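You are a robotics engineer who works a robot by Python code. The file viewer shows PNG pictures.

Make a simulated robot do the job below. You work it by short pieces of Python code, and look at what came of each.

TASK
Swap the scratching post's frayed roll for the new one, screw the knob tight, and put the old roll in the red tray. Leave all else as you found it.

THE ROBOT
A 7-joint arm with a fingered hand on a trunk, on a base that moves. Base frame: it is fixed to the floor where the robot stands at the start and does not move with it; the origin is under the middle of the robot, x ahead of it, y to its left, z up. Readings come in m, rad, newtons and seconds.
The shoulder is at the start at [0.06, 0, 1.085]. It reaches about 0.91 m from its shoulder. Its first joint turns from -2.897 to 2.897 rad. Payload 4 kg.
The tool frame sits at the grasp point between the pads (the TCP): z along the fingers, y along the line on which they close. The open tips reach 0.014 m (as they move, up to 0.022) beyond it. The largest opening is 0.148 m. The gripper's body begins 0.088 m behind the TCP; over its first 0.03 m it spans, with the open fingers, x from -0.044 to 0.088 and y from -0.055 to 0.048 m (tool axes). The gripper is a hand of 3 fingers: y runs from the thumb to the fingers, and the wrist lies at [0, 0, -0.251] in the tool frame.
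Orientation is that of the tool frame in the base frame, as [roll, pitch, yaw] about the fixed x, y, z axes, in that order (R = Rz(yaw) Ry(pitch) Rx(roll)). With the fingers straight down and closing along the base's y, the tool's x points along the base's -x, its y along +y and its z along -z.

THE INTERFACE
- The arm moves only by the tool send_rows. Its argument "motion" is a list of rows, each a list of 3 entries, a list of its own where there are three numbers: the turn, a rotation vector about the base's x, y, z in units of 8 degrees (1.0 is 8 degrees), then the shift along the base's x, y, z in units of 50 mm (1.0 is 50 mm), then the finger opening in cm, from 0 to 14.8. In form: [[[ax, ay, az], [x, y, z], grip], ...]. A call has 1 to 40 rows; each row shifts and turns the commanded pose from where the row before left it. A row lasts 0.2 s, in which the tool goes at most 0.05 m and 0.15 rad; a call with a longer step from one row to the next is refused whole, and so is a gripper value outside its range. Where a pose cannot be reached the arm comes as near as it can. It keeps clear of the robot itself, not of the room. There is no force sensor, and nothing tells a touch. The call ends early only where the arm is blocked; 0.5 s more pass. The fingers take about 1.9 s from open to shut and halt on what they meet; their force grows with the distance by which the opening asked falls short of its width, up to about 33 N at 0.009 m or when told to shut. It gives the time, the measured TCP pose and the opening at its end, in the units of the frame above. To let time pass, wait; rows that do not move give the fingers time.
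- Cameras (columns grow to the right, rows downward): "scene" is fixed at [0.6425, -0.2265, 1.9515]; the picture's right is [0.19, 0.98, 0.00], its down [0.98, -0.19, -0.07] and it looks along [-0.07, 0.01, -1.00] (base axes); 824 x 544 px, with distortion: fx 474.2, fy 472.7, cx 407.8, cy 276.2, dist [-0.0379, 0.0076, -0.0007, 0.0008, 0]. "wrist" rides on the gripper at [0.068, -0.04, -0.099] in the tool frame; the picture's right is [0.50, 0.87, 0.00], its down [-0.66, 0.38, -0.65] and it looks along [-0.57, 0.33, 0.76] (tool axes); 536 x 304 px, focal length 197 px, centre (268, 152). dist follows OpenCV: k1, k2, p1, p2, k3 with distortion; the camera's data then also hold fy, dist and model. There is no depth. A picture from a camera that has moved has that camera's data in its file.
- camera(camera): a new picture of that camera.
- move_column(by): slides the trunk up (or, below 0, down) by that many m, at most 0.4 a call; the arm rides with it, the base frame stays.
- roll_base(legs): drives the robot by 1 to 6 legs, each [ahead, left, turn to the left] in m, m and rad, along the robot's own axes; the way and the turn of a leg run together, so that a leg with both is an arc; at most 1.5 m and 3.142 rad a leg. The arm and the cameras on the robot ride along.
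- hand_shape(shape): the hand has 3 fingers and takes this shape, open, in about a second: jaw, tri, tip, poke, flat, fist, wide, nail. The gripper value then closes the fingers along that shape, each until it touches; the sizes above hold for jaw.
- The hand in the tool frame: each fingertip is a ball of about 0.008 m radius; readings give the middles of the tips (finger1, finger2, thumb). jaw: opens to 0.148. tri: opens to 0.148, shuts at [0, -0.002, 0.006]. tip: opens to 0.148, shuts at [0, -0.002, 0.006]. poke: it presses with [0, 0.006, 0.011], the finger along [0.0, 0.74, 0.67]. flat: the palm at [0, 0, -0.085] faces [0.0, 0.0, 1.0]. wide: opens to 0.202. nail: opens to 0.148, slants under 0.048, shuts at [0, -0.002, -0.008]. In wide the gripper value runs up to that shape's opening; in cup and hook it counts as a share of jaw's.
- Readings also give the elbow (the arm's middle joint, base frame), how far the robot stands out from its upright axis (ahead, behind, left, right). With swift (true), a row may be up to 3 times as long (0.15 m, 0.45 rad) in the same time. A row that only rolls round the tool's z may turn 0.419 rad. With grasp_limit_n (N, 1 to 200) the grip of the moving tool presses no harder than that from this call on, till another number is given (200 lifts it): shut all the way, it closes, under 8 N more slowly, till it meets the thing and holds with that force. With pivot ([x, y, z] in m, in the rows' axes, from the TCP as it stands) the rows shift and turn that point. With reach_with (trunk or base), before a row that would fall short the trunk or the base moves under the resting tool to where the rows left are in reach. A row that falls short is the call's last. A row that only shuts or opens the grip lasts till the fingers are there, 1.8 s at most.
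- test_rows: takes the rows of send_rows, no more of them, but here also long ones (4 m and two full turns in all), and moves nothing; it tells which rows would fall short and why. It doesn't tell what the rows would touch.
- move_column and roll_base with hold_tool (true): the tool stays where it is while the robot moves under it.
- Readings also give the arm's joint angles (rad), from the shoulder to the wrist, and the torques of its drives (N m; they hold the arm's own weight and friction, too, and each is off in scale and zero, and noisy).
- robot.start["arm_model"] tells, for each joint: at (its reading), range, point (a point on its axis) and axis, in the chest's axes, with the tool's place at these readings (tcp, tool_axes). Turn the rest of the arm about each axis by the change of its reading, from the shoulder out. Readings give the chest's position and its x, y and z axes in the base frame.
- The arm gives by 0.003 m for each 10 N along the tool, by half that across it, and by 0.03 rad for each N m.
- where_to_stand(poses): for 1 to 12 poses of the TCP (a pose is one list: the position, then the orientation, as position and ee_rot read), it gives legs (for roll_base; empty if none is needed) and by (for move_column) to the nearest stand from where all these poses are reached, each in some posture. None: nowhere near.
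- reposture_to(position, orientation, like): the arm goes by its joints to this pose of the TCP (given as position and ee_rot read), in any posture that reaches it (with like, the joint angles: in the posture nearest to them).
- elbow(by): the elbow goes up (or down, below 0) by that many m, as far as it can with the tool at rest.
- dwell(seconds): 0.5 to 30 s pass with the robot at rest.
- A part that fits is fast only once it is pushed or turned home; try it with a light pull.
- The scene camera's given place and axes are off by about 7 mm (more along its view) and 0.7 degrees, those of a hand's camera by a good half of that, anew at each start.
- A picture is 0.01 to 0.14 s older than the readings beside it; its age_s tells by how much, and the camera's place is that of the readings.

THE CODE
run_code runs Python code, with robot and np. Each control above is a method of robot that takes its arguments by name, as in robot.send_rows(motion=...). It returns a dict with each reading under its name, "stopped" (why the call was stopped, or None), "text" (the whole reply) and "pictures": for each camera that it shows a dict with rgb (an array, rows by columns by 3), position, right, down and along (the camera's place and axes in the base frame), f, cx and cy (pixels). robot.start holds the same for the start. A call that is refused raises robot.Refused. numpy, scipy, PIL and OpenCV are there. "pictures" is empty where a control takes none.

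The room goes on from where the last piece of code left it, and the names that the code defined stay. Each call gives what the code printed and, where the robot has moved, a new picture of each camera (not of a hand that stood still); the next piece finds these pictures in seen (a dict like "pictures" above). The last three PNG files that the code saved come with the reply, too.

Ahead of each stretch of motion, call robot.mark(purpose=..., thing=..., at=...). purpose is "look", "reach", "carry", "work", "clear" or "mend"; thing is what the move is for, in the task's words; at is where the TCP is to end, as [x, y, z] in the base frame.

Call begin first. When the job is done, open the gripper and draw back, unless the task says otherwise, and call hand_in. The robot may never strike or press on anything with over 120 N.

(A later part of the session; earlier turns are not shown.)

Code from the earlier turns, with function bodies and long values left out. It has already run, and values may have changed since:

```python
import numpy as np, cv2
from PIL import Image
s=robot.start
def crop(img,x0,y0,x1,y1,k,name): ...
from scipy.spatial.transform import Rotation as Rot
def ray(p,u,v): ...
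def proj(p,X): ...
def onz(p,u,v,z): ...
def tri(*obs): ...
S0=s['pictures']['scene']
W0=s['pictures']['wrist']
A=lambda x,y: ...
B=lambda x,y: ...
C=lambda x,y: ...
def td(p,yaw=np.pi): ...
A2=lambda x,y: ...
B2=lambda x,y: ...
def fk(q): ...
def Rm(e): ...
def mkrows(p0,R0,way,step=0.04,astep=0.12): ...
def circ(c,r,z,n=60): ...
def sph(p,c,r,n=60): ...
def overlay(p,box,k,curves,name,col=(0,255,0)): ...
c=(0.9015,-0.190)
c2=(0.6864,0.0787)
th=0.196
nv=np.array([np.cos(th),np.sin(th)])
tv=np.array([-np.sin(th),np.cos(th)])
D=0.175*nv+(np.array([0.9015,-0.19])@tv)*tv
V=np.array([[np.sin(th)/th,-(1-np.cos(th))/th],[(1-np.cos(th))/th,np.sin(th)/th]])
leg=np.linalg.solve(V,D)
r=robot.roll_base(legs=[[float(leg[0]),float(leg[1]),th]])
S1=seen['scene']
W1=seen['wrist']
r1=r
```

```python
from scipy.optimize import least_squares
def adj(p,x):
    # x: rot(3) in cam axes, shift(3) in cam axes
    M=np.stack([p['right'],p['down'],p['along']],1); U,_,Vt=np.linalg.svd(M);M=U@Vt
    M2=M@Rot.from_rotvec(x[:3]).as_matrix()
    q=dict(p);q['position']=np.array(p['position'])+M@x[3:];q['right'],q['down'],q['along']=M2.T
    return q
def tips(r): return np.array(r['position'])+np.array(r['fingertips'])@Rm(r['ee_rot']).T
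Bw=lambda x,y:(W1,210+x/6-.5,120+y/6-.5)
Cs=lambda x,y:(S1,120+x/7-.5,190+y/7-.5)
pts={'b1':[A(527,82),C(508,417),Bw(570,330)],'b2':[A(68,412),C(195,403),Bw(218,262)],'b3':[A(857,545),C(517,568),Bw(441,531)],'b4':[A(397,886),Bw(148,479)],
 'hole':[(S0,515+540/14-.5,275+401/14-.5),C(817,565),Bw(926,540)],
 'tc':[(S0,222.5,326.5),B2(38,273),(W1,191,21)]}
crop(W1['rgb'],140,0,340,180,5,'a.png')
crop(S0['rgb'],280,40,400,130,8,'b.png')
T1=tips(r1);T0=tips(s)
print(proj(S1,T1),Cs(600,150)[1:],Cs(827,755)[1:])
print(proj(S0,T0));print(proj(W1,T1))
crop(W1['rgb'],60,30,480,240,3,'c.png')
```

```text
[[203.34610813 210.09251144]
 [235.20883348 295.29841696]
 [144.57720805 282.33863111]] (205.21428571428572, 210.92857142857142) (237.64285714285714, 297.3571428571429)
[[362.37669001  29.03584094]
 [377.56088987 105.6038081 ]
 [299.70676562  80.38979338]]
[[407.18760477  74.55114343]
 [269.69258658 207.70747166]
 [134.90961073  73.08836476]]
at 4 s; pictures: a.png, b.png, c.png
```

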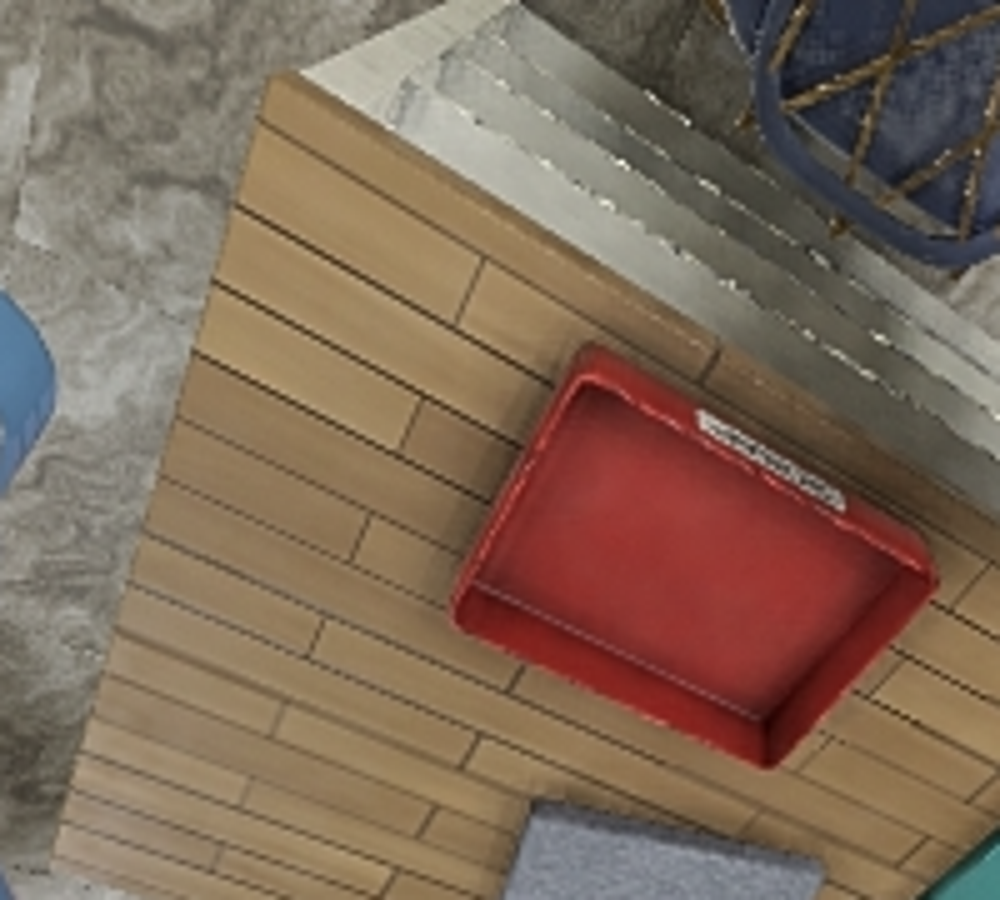

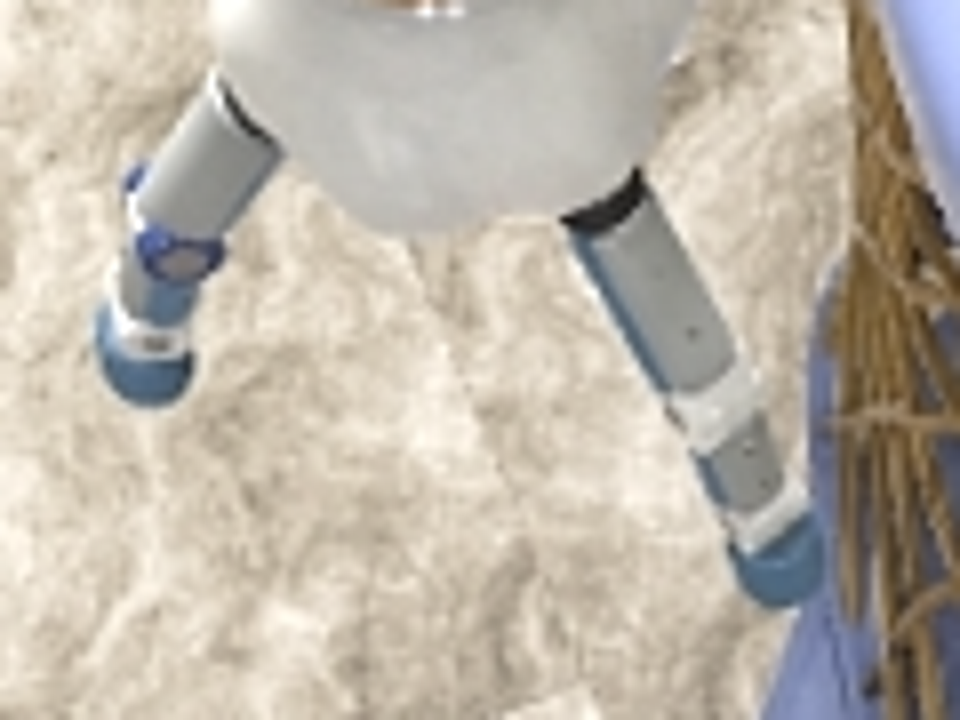

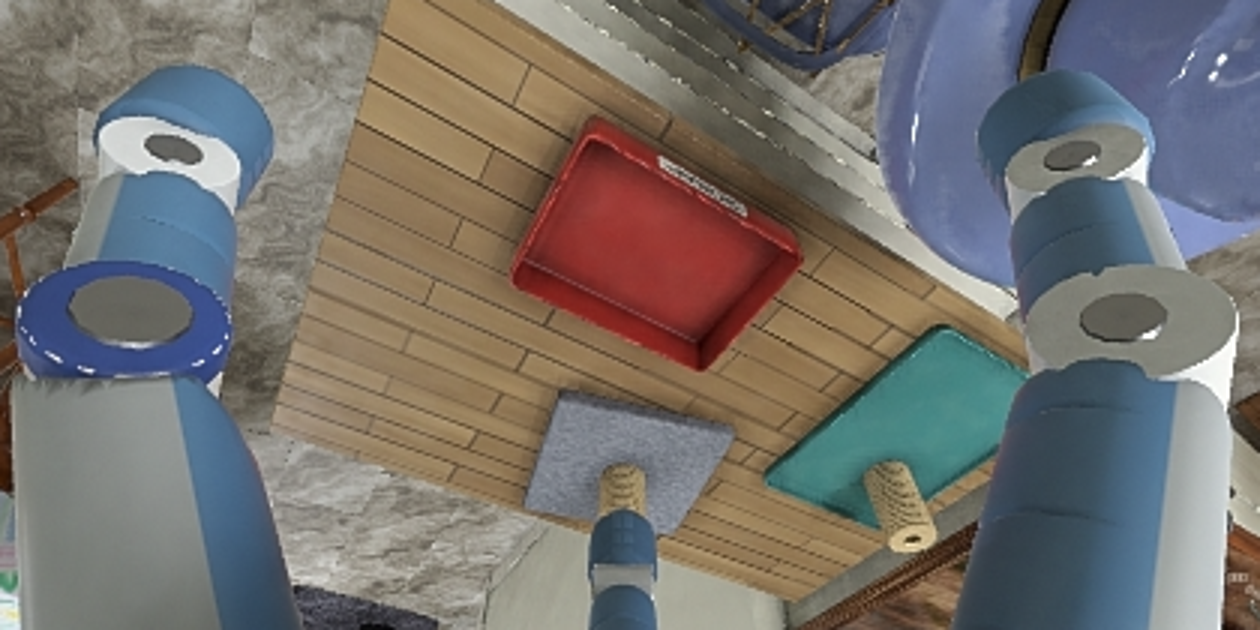

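```python
def Rtd(yaw): return Rm([np.pi,0,yaw])
cur={'p':np.array(r1['position']),'yaw':r1['ee_rot'][2],'g':14.8}
def seg(p0,p1,dyaw,g0,g1=None,n=None,step=0.04,astep=0.147,ease=False):
    d=np.array(p1,float)-p0
    if g1 is None:g1=g0
    if n is None: n=max(1,int(np.ceil(max(np.linalg.norm(d)/step,abs(dyaw)/astep))))
    w=np.ones(n)
    if ease and n>3: w[-1]=.35;w[-2]=.7;w[0]=.6
    w/=w.sum();cw=np.cumsum(w)
    return [[[0,0,float(np.degrees(dyaw)/8*w[i])],list(map(float,d/0.05*w[i])),float(g0+(g1-g0)*cw[i])] for i in range(n)]
post=np.array([0.9015,-0.190])
rows=seg(cur['p'],[*post,1.152],-4.35,14.8,9.0)
print(len(rows));print(robot.test_rows(motion=rows)['text'])
print(np.linalg.norm(post-(np.array(r1['chest position'][:2])+0.06*np.array(r1['chest axes'][0][:2]))))
```

```text
30
every row is in reach
fingertips at the last pose, as now bent (base frame): [[0.903, -0.271, 1.144], [0.829, -0.15, 1.144], [0.971, -0.146, 1.144]]
0.609835075504845
at 4 s; pictures: scene, wrist
```

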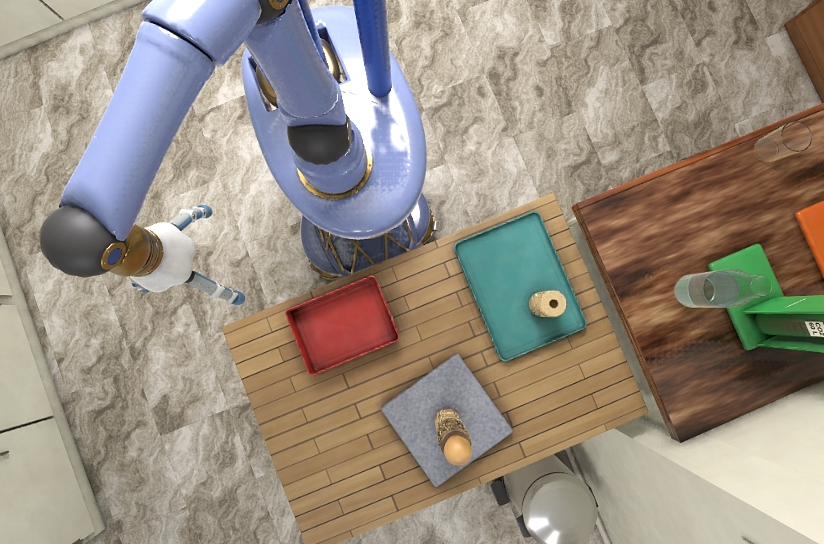

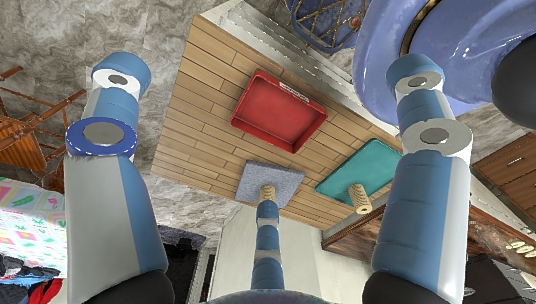

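```python
log=[]
def go(rows,**k):
    r=robot.send_rows(motion=rows,**k);log.append(r)
    print({x:r[x] for x in('stopped','time_s','position','ee_rot','width','fingertips','joint angles','joint torques','elbow','trunk travel left (down, up)')})
    return r
robot.mark(purpose='reach',thing='knob',at=[0.902,-0.19,1.10])
r2=go(rows)
```

```text
{'stopped': None, 'time_s': 10.7, 'position': [0.9007, -0.1881, 1.1502], 'ee_rot': [-3.14, -0.001, -1.021], 'width': 0.0889, 'fingertips': [[0.0459, 0.0254, 0.0061], [-0.0453, 0.0256, 0.0066], [-0.0001, -0.053, 0.0058]], 'joint angles': [-0.103, 0.953, -0.321, 0.499, 0.262, 1.707, 2.73], 'joint torques': [0.01, -20.17, -1.65, -6.41, -0.14, 0.02, -0.03], 'elbow': [0.5911, -0.2439, 1.3212], 'trunk travel left (down, up)': [-0.59, 0.0]}
at 11 s; pictures: scene, wrist
```

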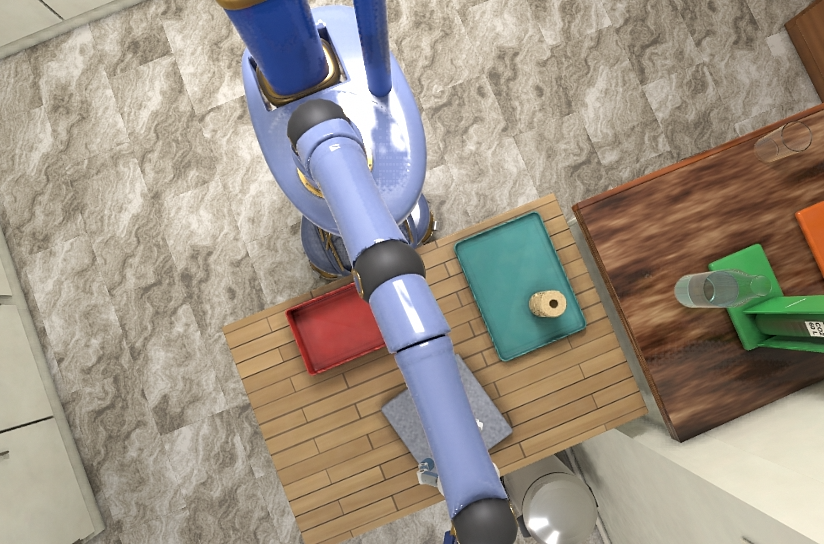

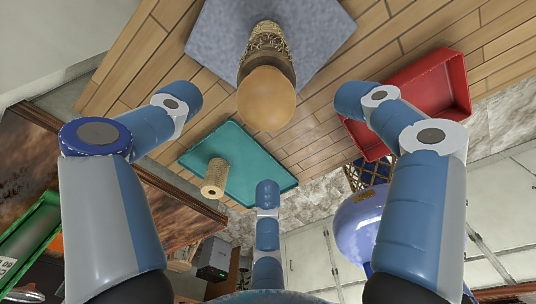

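```python
W2=seen['wrist'];S2=seen['scene']
c=(0.9015,-0.190)
overlay(W2,(205,5,325,145),7,[circ(c,.028,.858),circ(c,.028,.958),circ(c,.028,1.058),circ(c,.018,1.058),sph(W2,(*c,1.097),.0245)],'a.png')
crop(W2['rgb'],170,0,370,220,5,'b.png')
```

```text
at 11 s; pictures: a.png, b.png
```

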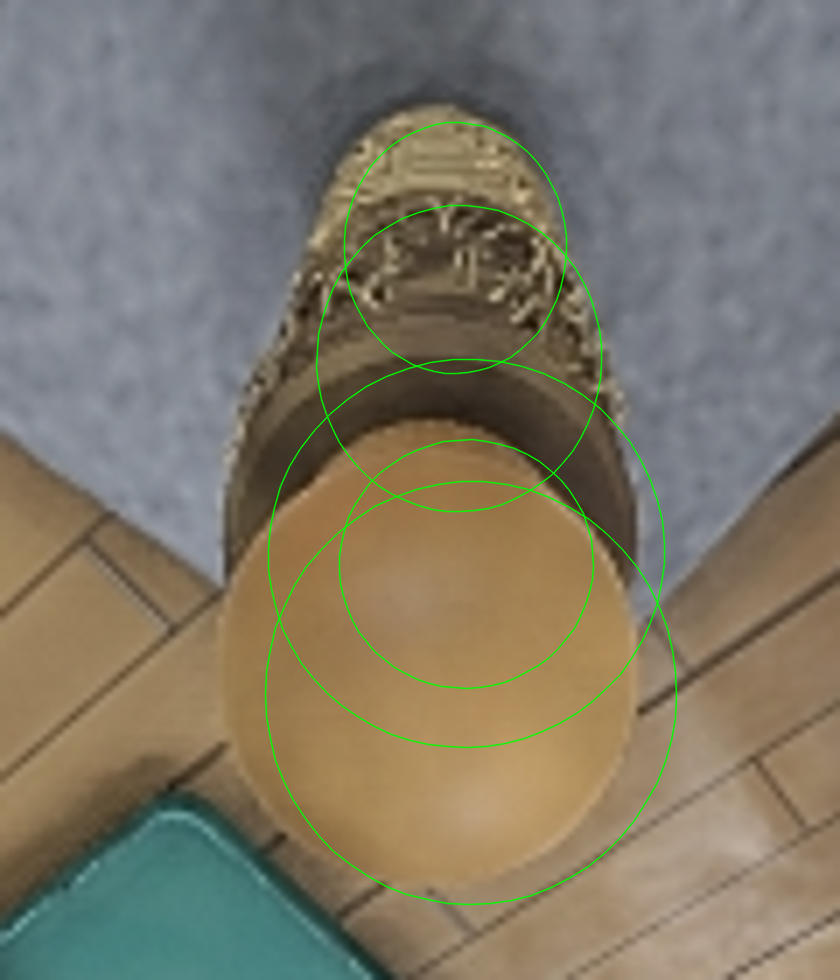

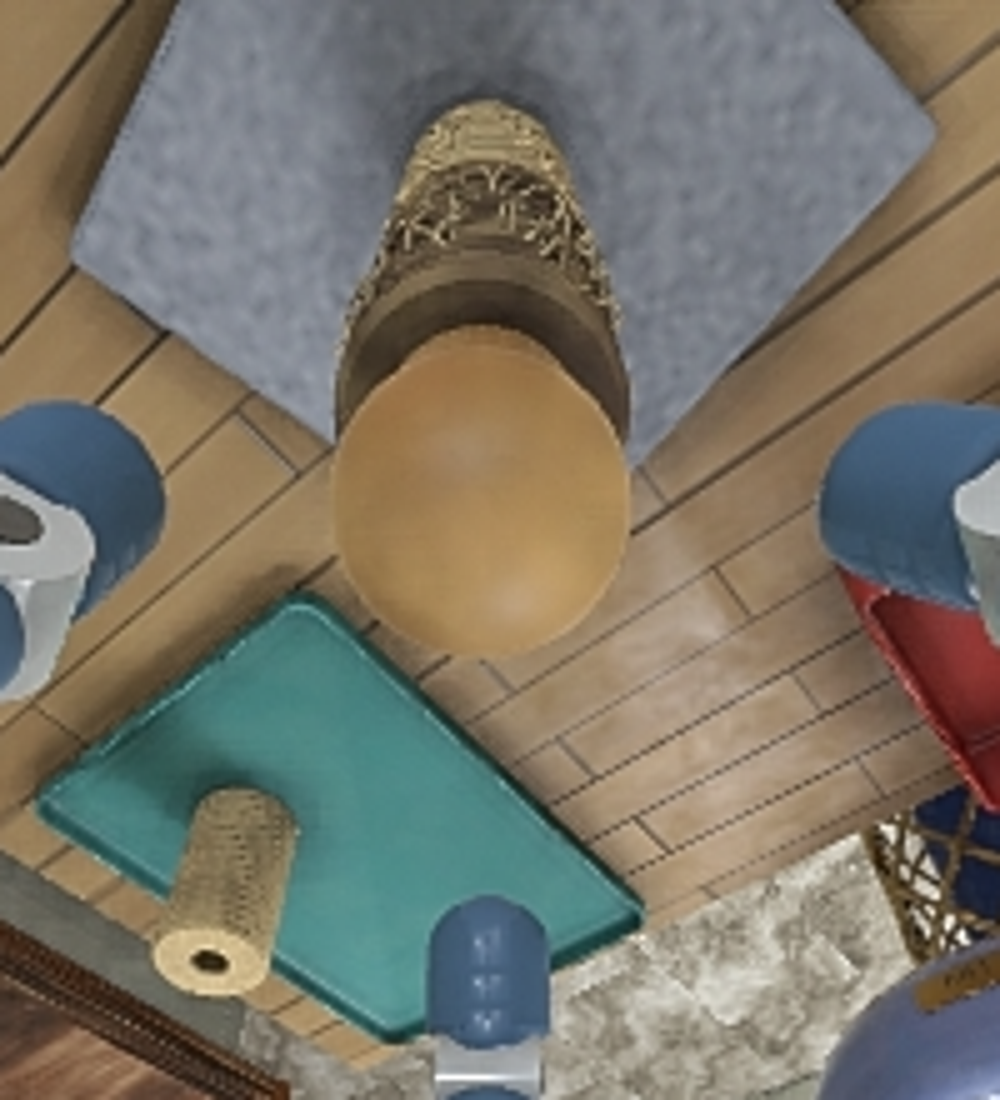

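```python
from scipy.ndimage import map_coordinates, gaussian_filter
def edgepts(p,cu,cv,rad,angs,chan,w=3.0,sign=-1):
    img=gaussian_filter(chan(p['rgb'].astype(float)),0.5);out=[]
    for a in angs:
        t=np.linspace(rad(a)-w if callable(rad) else rad-w,rad(a)+w if callable(rad) else rad+w,61)
        v=map_coordinates(img,[cv+t*np.sin(a),cu+t*np.cos(a)],order=3)
        g=np.gradient(v)*sign;i=np.argmax(g);out.append([cu+t[i]*np.cos(a),cv+t[i]*np.sin(a)])
    return np.array(out)
rb=lambda im:im[...,0]-im[...,2]
eS=edgepts(S0,457.5,450.1,14.2,np.radians(np.r_[10:170:10]),rb,2)
eS=np.vstack([eS,edgepts(S0,457.5,450.1,14.2,np.radians(np.r_[190,205,330,345]),lambda im:im[...,0],2)])
Dw=lambda x,y:(W2,170+x/5-.5,y/5-.5)
eW=np.array([Dw(*xy)[1:] for xy in [(332,500),(629,500),(480,657),(372,610),(590,603),(342,440),(617,440),(420,644),(540,643)]])
Aw=lambda x,y:(W1,140+x/5-.5,y/5-.5)
pts={'b1':[A(527,82),C(508,417),Bw(570,330)],'b2':[A(68,412),C(195,403),Bw(218,262),Dw(938,133)],'b3':[A(857,545),C(517,568),Bw(441,531),Dw(70,257)],'b4':[A(397,886),Bw(148,479)],
 'hole':[(S0,515+540/14-.5,275+401/14-.5),C(817,565),Bw(926,540),Dw(209,961)],
 'tc':[(S0,222.5,326.5),B2(38,273),Aw(266,92)]}
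known=[(Cs(600,150),T1[0]),(Cs(827,755),T1[1]),((S0,280+148/8-.5,40+362/8-.5),T0[2]),((S0,280+780/8-.5,40+563/8-.5),T0[1])]
names=list(pts);X0=np.array([tri(*pts[n])[0] for n in names])
def isS(p): return 'dist' in p
def res(x):
    xs,xw=x[:6],x[6:12];ball=x[12:15];rad=x[15];X=x[16:].reshape(-1,3)
    ad=lambda p:adj(p,xs if isS(p) else xw)
    o=[xs[:3]/0.008,xs[3:]/np.array([.005,.005,.008]),xw[:3]/0.005,xw[3:]/0.003]
    for n,P in zip(names,X):
        for p,u,v in pts[n]: o.append((proj(ad(p),P)[0]-[u,v])/0.6)
    for (p,u,v),P in known: o.append((proj(ad(p),P)[0]-[u,v])/1.0)
    for p,e,sg in((S0,eS,.5),(W2,eW,.5)):
        q=ad(p)
        for u,v in e:
            oo,rr=ray(q,u,v);L=np.linalg.norm(ball-oo)
            o.append([(np.linalg.norm(np.cross(ball-oo,rr))-rad)/L*p['f']/sg])
    zb=X[:4,2];o.append((zb-zb.mean())/0.0003);o.append((X[:4,:2].mean(0)-ball[:2])/0.0005)
    # wrist: far finger's midline
    o.append([(proj(ad(W2),tips(r2)[1])[0,0]-Dw(489,950)[1])/0.5,(proj(ad(W1),T1[1])[0,0]-Bw(346,530)[1])/0.5])
    return np.concatenate(o)
x0=np.r_[np.zeros(12),.9015,-.19,1.097,.0245,X0.ravel()]
f=least_squares(res,x0,x_scale=0.005);x=f.x
cov=np.linalg.inv(f.jac.T@f.jac);sd=np.sqrt(np.diag(cov))
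np.set_printoptions(precision=4,suppress=True,linewidth=150)
print(x[:6],x[6:12]);print('ball',x[12:16],sd[12:16]);print(dict(zip(names,x[16:].reshape(-1,3))));print(f.fun.round(1))
xs,xw=x[:6],x[6:12]
ad=lambda p:adj(p,xs if isS(p) else xw)
c=x[12:14];zb=x[18]
overlay(ad(W2),(205,5,325,145),7,[circ(c,.028,zb),circ(c,.028,zb+.1),circ(c,.028,zb+.2),circ(c,.018,zb+.2),sph(ad(W2),x[12:15],x[15])],'a.png')
overlay(ad(W0),(150,200,220,304),9,[circ(c,.028,zb),circ(c,.028,zb+.1),circ(c,.028,zb+.2),circ(c,.018,zb+.2),sph(ad(W0),x[12:15],x[15])],'b.png')
```

```text
[-0.0032 -0.0009  0.004   0.0015 -0.0034 -0.0114] [ 0.0035  0.0007 -0.0074  0.0015 -0.001   0.    ]
ball [ 0.907  -0.1884  1.0955  0.0247] [0.001  0.0006 0.0031 0.0003]
{'b1': array([ 0.7613, -0.1332,  0.8546]), 'b2': array([ 0.8527, -0.3321,  0.8547]), 'b3': array([ 0.9619, -0.0447,  0.8547]), 'b4': array([ 1.0526, -0.243 ,  0.8547]), 'hole': array([0.689 , 0.0853, 0.9387]), 'tc': array([ 0.5967, -0.6679,  0.8355])}
[-0.4 -0.1  0.5  0.3 -0.7 -1.4  0.7  0.1 -1.5  0.5 -0.3  0.  -0.2 -1.  -1.2  1.1  0.2  0.9 -0.2  0.6 -0.6 -0.5 -0.2 -1.4 -0.7  0.3  0.1  0.3 -0.6
 -0.   0.8 -0.   0.3  0.1  0.3 -0.4 -0.9 -0.6  0.3 -0.1  0.4  0.2 -0.5  0.1  0.5 -0.1 -0.2  1.7  0.6  3.2  1.4 -3.6  0.5  1.7 -0.1 -1.   1.9 -1.
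 -0.2 -1.5  0.4  0.3  0.4  0.3  0.3  0.1  0.1 -0.1  0.1 -0.1 -0.2 -0.2 -0.2 -0.4 -0.5 -0.1  0.2  0.3  0.8 -2.  -0.8  0.3  0.3  0.2 -0.6  0.1  0.6
  0.2 -0.  -0.2  0.2 -0.   0.1  0.3  0.3  0.1  0.8]
at 11 s; pictures: a.png, b.png
```

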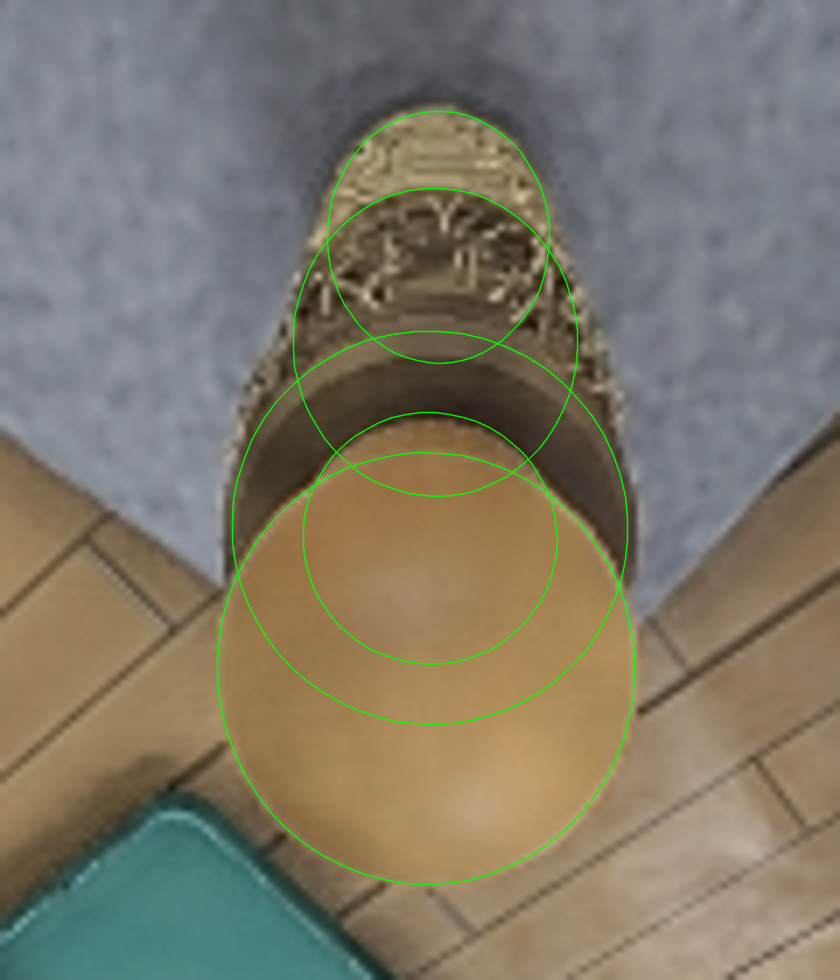

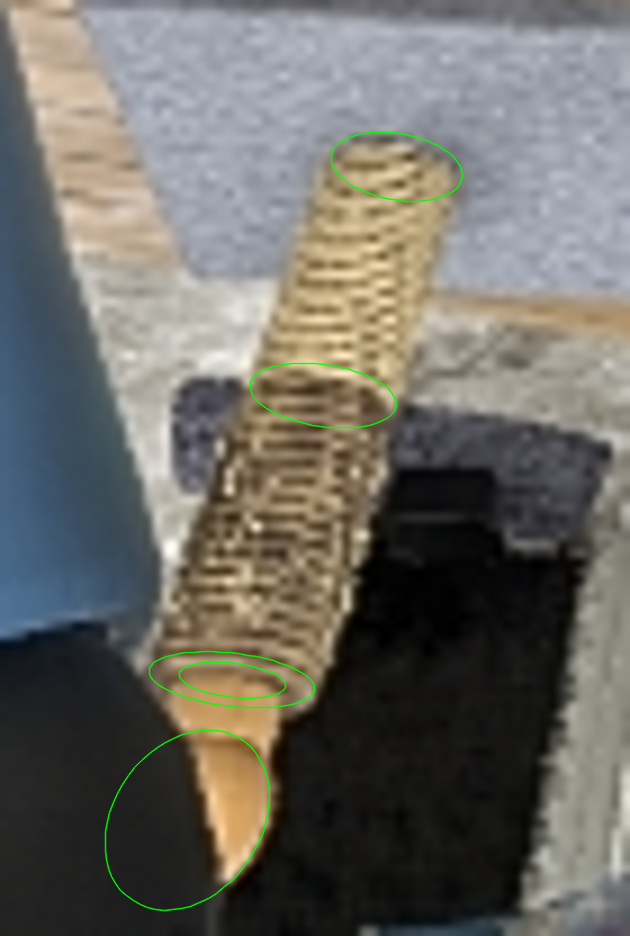

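```python
ball=x[12:15].copy()
rows=seg(np.array(r2['position']),[ball[0],ball[1],1.099],-0.12,9.0,6.8,n=4,ease=True)
r3=go(rows)
W3=robot.camera(camera='wrist')['pictures']['wrist']
c=ball[:2]
overlay(ad(W3),(190,20,345,215),5,[circ(c,.028,zb),circ(c,.028,zb+.1),circ(c,.028,zb+.2),circ(c,.018,zb+.2),sph(ad(W3),ball,.0247)]+[sph(ad(W3),t,.008) for t in tips(r3)],'a.png')
```

```text
{'stopped': None, 'time_s': 11.9, 'position': [0.9066, -0.1889, 1.099], 'ee_rot': [3.137, 0.002, -1.135], 'width': 0.0664, 'fingertips': [[0.0344, 0.0198, 0.0061], [-0.0352, 0.0197, 0.0055], [-0.0003, -0.0411, 0.0061]], 'joint angles': [-0.129, 0.946, -0.337, 0.681, 0.272, 1.548, 2.813], 'joint torques': [-0.5, -21.0, -1.75, -6.28, -0.01, -0.09, -0.01], 'elbow': [0.5882, -0.2331, 1.3243], 'trunk travel left (down, up)': [-0.59, 0.0]}
at 12 s; pictures: scene, wrist, a.png
```

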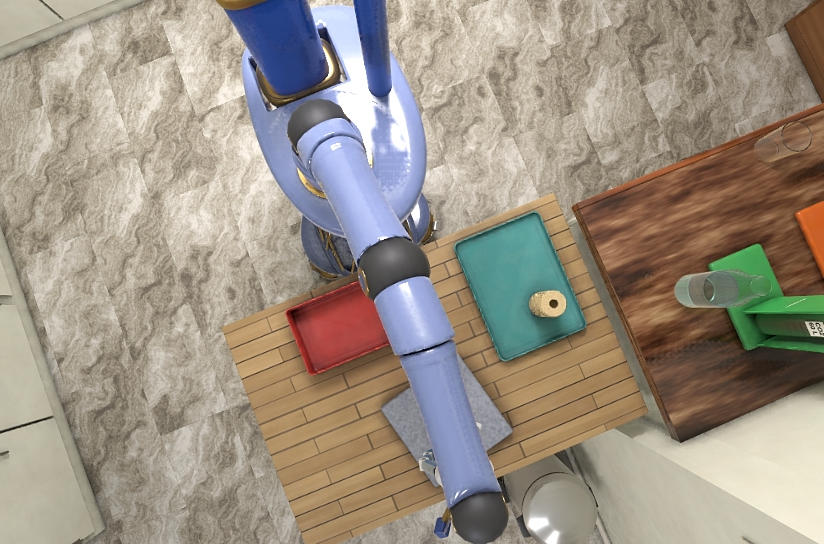

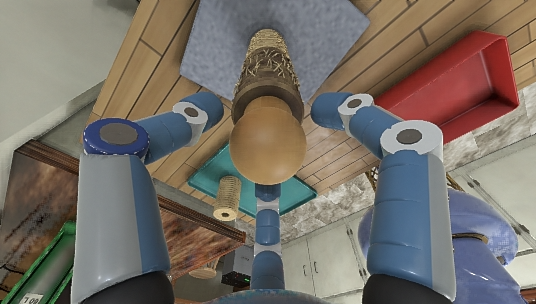

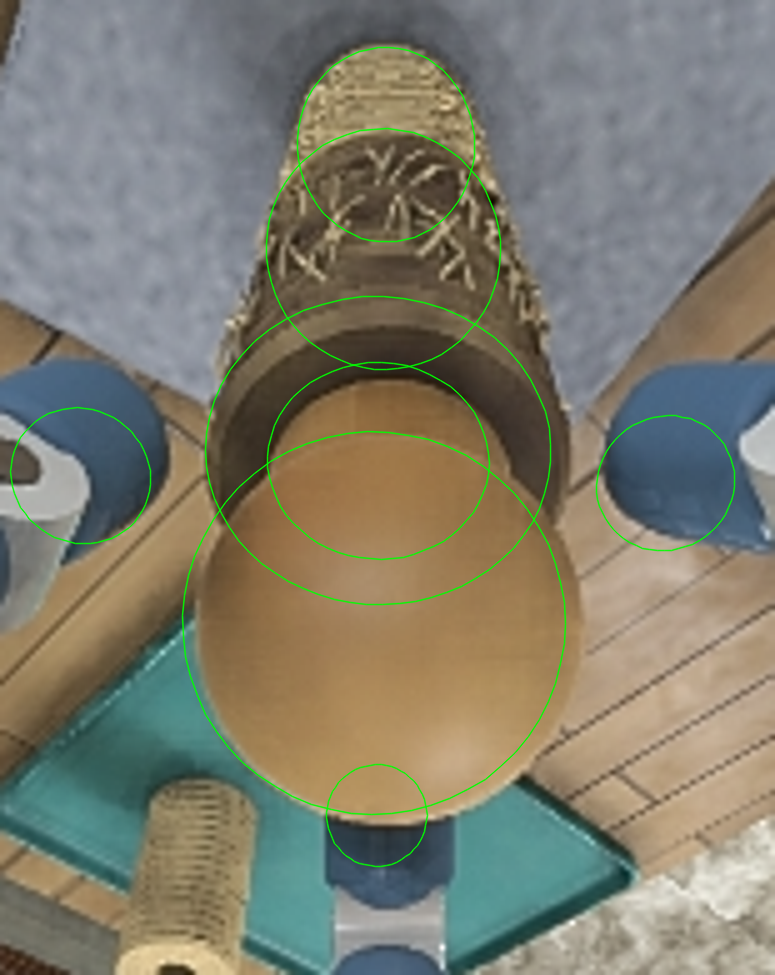

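```python
rc=robot.camera(camera='wrist');W3=rc['pictures']['wrist']
print(rc['position'],rc['ee_rot'],W3['position'])
for rr_,W in((s,W0),(r1,W1),(r2,W2),(rc,W3)):
    R=Rm(rr_['ee_rot']);print(R.T@(W['position']-rr_['position']),R.T@W['right'],R.T@W['along'])
R=Rm(rc['ee_rot'])
camT={'position':R.T@(W3['position']-rc['position']),'right':R.T@W3['right'],'down':R.T@W3['down'],'along':R.T@W3['along'],'f':197.,'cx':268.,'cy':152.}
def inT(W,xw_=None):
    q=adj(camT,xw if xw_ is None else xw_);q['rgb']=W['rgb'];return q
def fitball(q,e,x0,rad=.0247):
    def rs(b):
        return [(np.linalg.norm(np.cross(b-ray(q,u,v)[0],ray(q,u,v)[1]))-rad)*1000 for u,v in e]
    f=least_squares(rs,x0,loss='soft_l1',f_scale=.2);return f.x,np.std(f.fun)
e3=edgepts(W3,267.7,145.3,38.8,np.radians(np.r_[20:161:10]),rb,3)
e3=np.vstack([e3,[[190+199/5-.5,20+620/5-.5],[190+584/5-.5,20+625/5-.5]]])
print(fitball(inT(W3),e3,[0,0,0.003]),fitball(inT(W3,np.zeros(6)),e3,[0,0,0.003]))
print(fitball(inT(W2),eW,[0,0,0.05]))
b3=fitball(inT(W3),e3,[0,0,0.003])[0]
overlay(inT(W3),(190,20,345,215),5,[sph(inT(W3),b3,.0247)]+[sph(inT(W3),t,.008) for t in r3['fingertips']],'a.png')
```

```text
Traceback (most recent call last):
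  File "code15", line 3, in <module>
    print(rc['position'],rc['ee_rot'],W3['position'])
          ~~^^^^^^^^^^^^
KeyError: 'position'
at 12 s; pictures: none, as the robot has not moved
```

```python
print(W3['position'])
for rr_,W in((s,W0),(r1,W1),(r2,W2),(r3,W3)):
    R=Rm(rr_['ee_rot']);print(R.T@(W['position']-rr_['position']),R.T@W['right'],R.T@W['along'])
R=Rm(s['ee_rot'])
camT={'position':R.T@(W0['position']-s['position']),'right':R.T@W0['right'],'down':R.T@W0['down'],'along':R.T@W0['along'],'f':197.,'cx':268.,'cy':152.}
def inT(W,xw_=None):
    q=adj(camT,xw if xw_ is None else xw_);q['rgb']=W['rgb'];return q
def fitball(q,e,x0,rad=.0247):
    def rs(b):
        return [(np.linalg.norm(np.cross(b-ray(q,u,v)[0],ray(q,u,v)[1]))-rad)*1000 for u,v in e]
    f=least_squares(rs,x0,loss='soft_l1',f_scale=.2);return f.x,np.std(f.fun)
e3=edgepts(W3,267.7,145.3,38.8,np.radians(np.r_[20:161:10]),rb,3)
e3=np.vstack([e3,[[190+199/5-.5,20+620/5-.5],[190+584/5-.5,20+625/5-.5]]])
print(fitball(inT(W3),e3,[0,0,0.003]),fitball(inT(W3,np.zeros(6)),e3,[0,0,0.003]))
print(fitball(inT(W2),eW,[0,0,0.05]))
b3=fitball(inT(W3),e3,[0,0,0.003])[0]
overlay(inT(W3),(190,20,345,215),5,[sph(inT(W3),b3,.0247)]+[sph(inT(W3),t,.008) for t in r3['fingertips']],'a.png')
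```

```text
[ 0.9723 -0.2348  1.1976]
[ 0.0677 -0.0394 -0.0973] [ 0.4993  0.8665 -0.0013] [-0.5659  0.3273  0.7566]
[ 0.0653 -0.04   -0.0983] [0.5026 0.8645 0.0018] [-0.5657  0.3273  0.7569]
[ 0.0679 -0.042  -0.0988] [ 0.5023  0.8647 -0.0028] [-0.5642  0.3302  0.7567]
[ 0.0691 -0.0397 -0.0989] [ 0.5005  0.8657 -0.0003] [-0.5649  0.327   0.7576]
(array([-0.0009,  0.0017,  0.0032]), np.float64(0.1376356293785096)) (array([-0.0026,  0.0009,  0.0023]), np.float64(0.13763563064363207))
(array([ 0.0031, -0.003 ,  0.056 ]), np.float64(0.17579962469815807))
at 12 s; pictures: a.png
```

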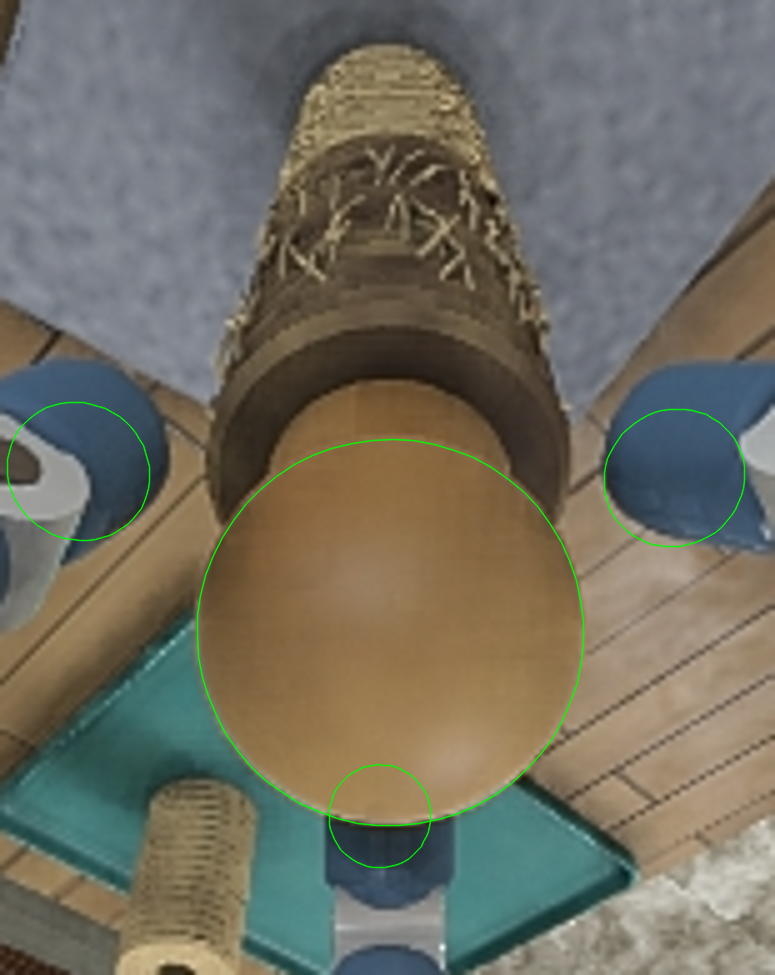

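```python
rt=np.array([.5,np.sqrt(3)/2,0]);al=np.array([-.5655,.3265,.757]);al/=np.linalg.norm(al);al-=rt*(al@rt)
camT={'position':np.array([.068,-.0393,-.099]),'right':rt,'down':np.cross(al,rt),'along':al,'f':197.,'cx':268.,'cy':152.}
Z=[[0,0,0],[0,0,0]]
robot.mark(purpose='work',thing='knob',at=[0.907,-0.188,1.10])
r4=go([Z+[0]])
W4=robot.camera(camera='wrist')['pictures']['wrist']
crop(W4['rgb'],190,20,345,215,5,'a.png')
e4=edgepts(W4,267.7,145.3,38.8,np.radians(np.r_[20:161:10]),rb,4)
print(fitball(inT(W3),e3,[0,0,0.003]),fitball(inT(W4),e4,[0,0,0.003]),W4['position'])
```

```text
{'stopped': None, 'time_s': 13.4, 'position': [0.9069, -0.1884, 1.0989], 'ee_rot': [3.139, 0.0, -1.135], 'width': 0.0404, 'fingertips': [[0.0233, 0.013, 0.0052], [-0.0267, 0.0156, 0.0063], [0.0001, -0.0262, 0.0058]], 'joint angles': [-0.129, 0.948, -0.337, 0.677, 0.272, 1.548, 2.815], 'joint torques': [0.07, -20.92, -1.77, -7.18, -0.07, -0.06, 0.04], 'elbow': [0.5856, -0.2351, 1.3215], 'trunk travel left (down, up)': [-0.59, 0.0]}
(array([-0.0006,  0.0017,  0.0016]), np.float64(0.13763563085646244)) (array([-0.0009,  0.002 ,  0.0024]), np.float64(0.07539958178245937)) [ 0.9726 -0.2343  1.1976]
at 13 s; pictures: scene, wrist, a.png
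```

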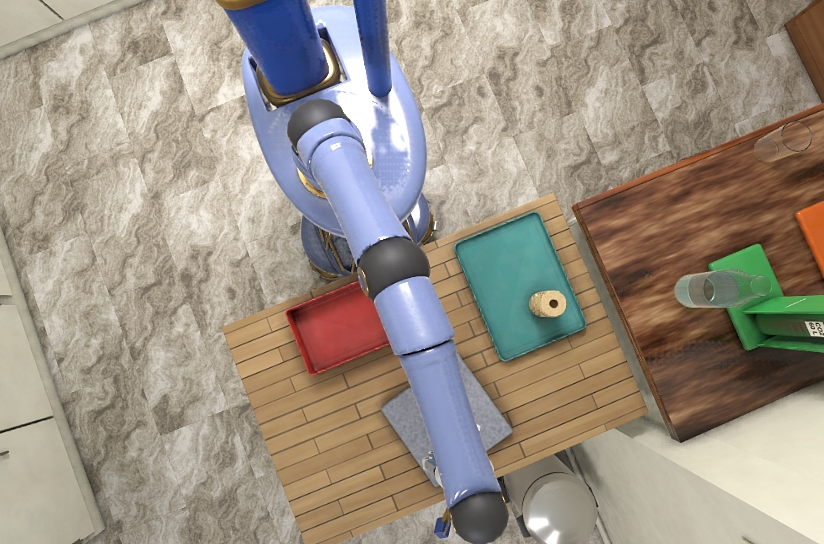

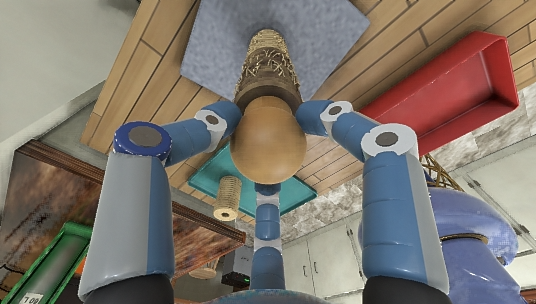

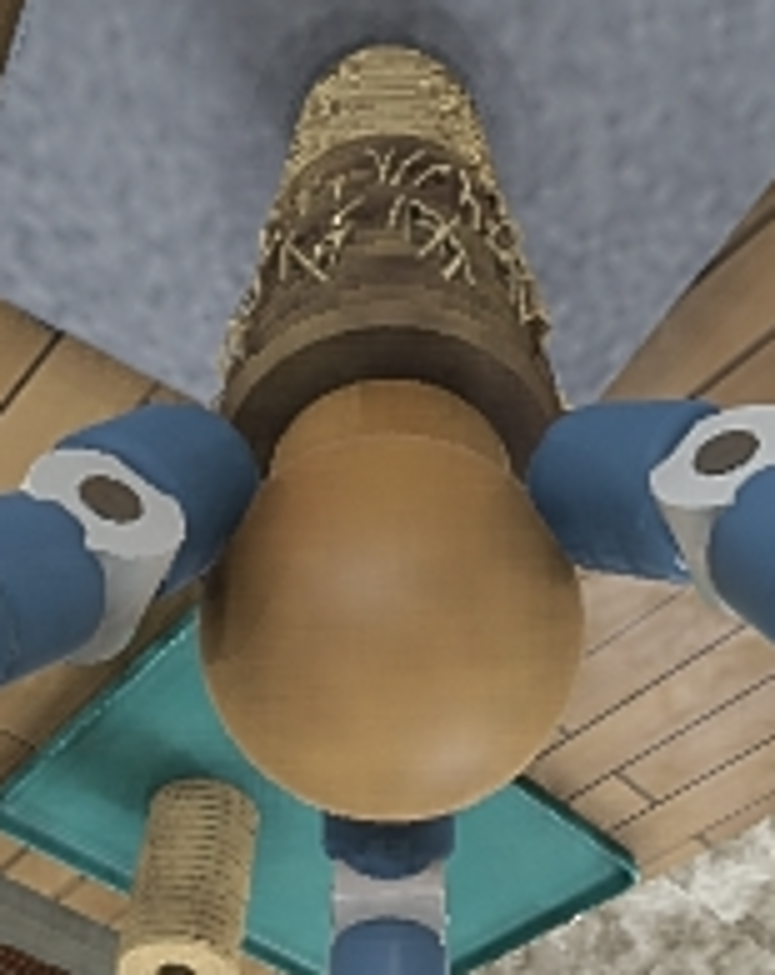

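```python
offT=np.array([-0.0022,0.0014,0])
def turn(r,ang,n,dz=0,g=0,off=None,**k):
    off=offT if off is None else off
    pv=Rm(r['ee_rot'])@off
    rows=[[[0,0,float(np.degrees(ang)/8/n)],[0,0,float(dz/0.05/n)],g] for i in range(n)]
    return go(rows,pivot=list(map(float,pv)),**k)
r5=turn(r4,0.56,4,dz=0.0003)
W5=robot.camera(camera='wrist')['pictures']['wrist'];S5=robot.camera(camera='scene')['pictures']['scene']
crop(W5['rgb'],190,20,345,215,5,'a.png')
def ballT(W):
    e=edgepts(W,267.7,145.3,38.8,np.radians(np.r_[20:161:10]),rb,5);return fitball(inT(W),e,[0,0,0.003])
print(ballT(W5))
def basechk(S,name='b.png'):
    P=x[16:].reshape(-1,3)[[0,1,3,2,0]]
    overlay(ad(S),(370,340,530,500),5,[P],name)
basechk(S5)
```

```text
{'stopped': None, 'time_s': 14.6, 'position': [0.9086, -0.1869, 1.0978], 'ee_rot': [3.141, 0.006, -0.578], 'width': 0.042, 'fingertips': [[0.0229, 0.0131, 0.0053], [-0.027, 0.0165, 0.0054], [-0.0001, -0.0257, 0.0048]], 'joint angles': [-0.101, 0.946, -0.251, 0.67, 0.206, 1.545, 2.283], 'joint torques': [0.87, -24.12, -2.39, -8.19, -0.6, -0.41, -0.01], 'elbow': [0.5886, -0.2392, 1.3243], 'trunk travel left (down, up)': [-0.59, 0.0]}
(array([0.0003, 0.0023, 0.0002]), np.float64(0.31704056818825926))
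at 15 s; pictures: scene, wrist, a.png, b.png
```

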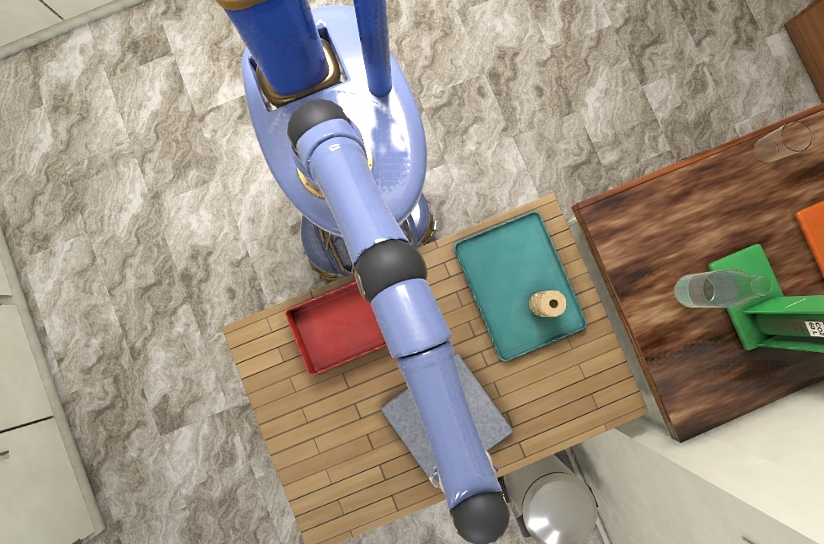

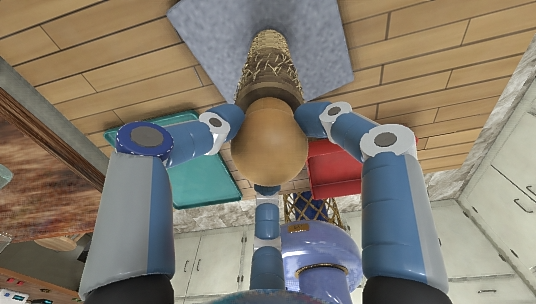

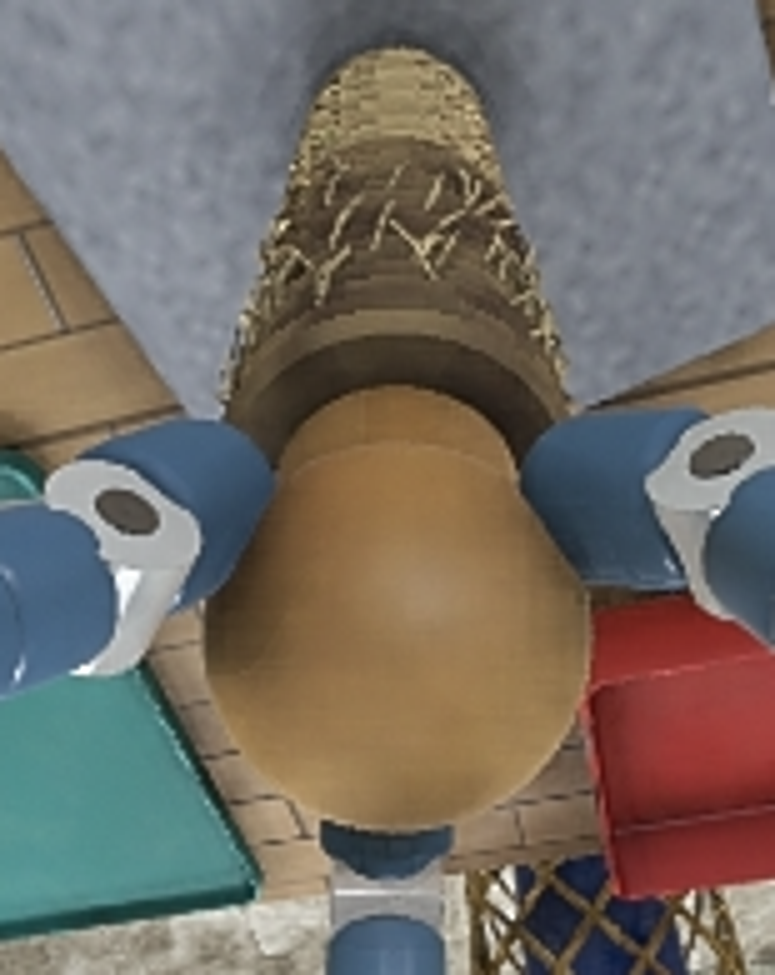

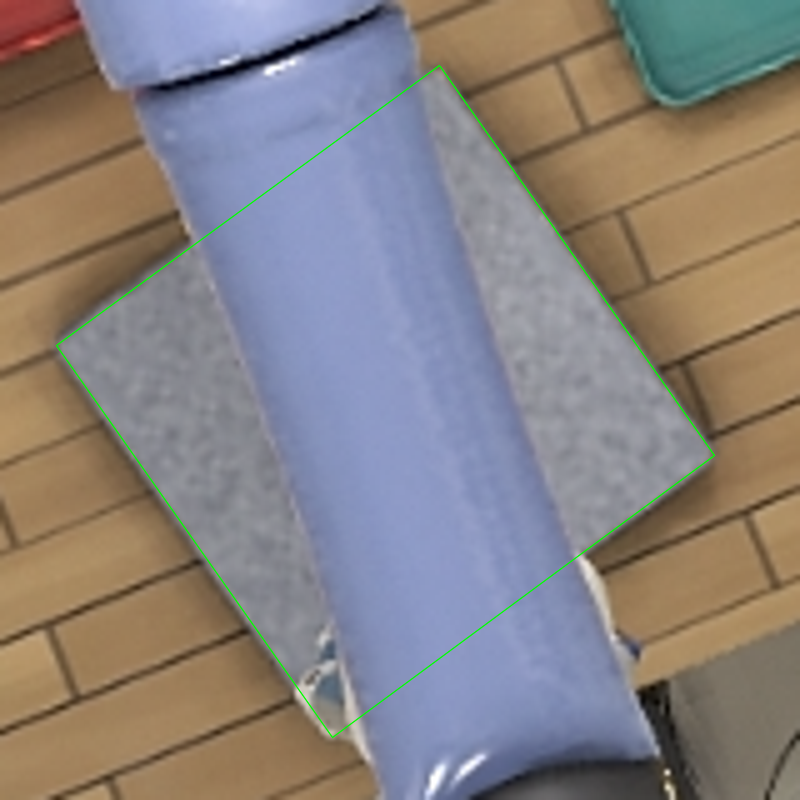

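```python
r6=turn(r5,2.6,18,dz=0.001)
W6=robot.camera(camera='wrist')['pictures']['wrist'];S6=robot.camera(camera='scene')['pictures']['scene']
crop(W6['rgb'],190,20,345,215,5,'a.png');print(ballT(W6),W5['position'],W6['position']);basechk(S6)
```

```text
{'stopped': None, 'time_s': 18.6, 'position': [0.9026, -0.1861, 1.0986], 'ee_rot': [-3.139, 0.0, 2.025], 'width': 0.0419, 'fingertips': [[0.023, 0.0117, 0.0049], [-0.0261, 0.0155, 0.0049], [-0.0001, -0.0257, 0.0048]], 'joint angles': [0.03, 0.909, 0.14, 0.726, -0.112, 1.513, -0.201], 'joint torques': [-0.73, -23.29, 0.35, -10.38, 0.07, -1.43, -0.05], 'elbow': [0.5882, -0.262, 1.3329], 'trunk travel left (down, up)': [-0.59, 0.0]}
(array([-0.0013,  0.0033,  0.0022]), np.float64(0.16707886791121684)) [ 0.9877 -0.1907  1.1963] [ 0.8378 -0.1403  1.1975]
at 19 s; pictures: scene, wrist, a.png, b.png
```

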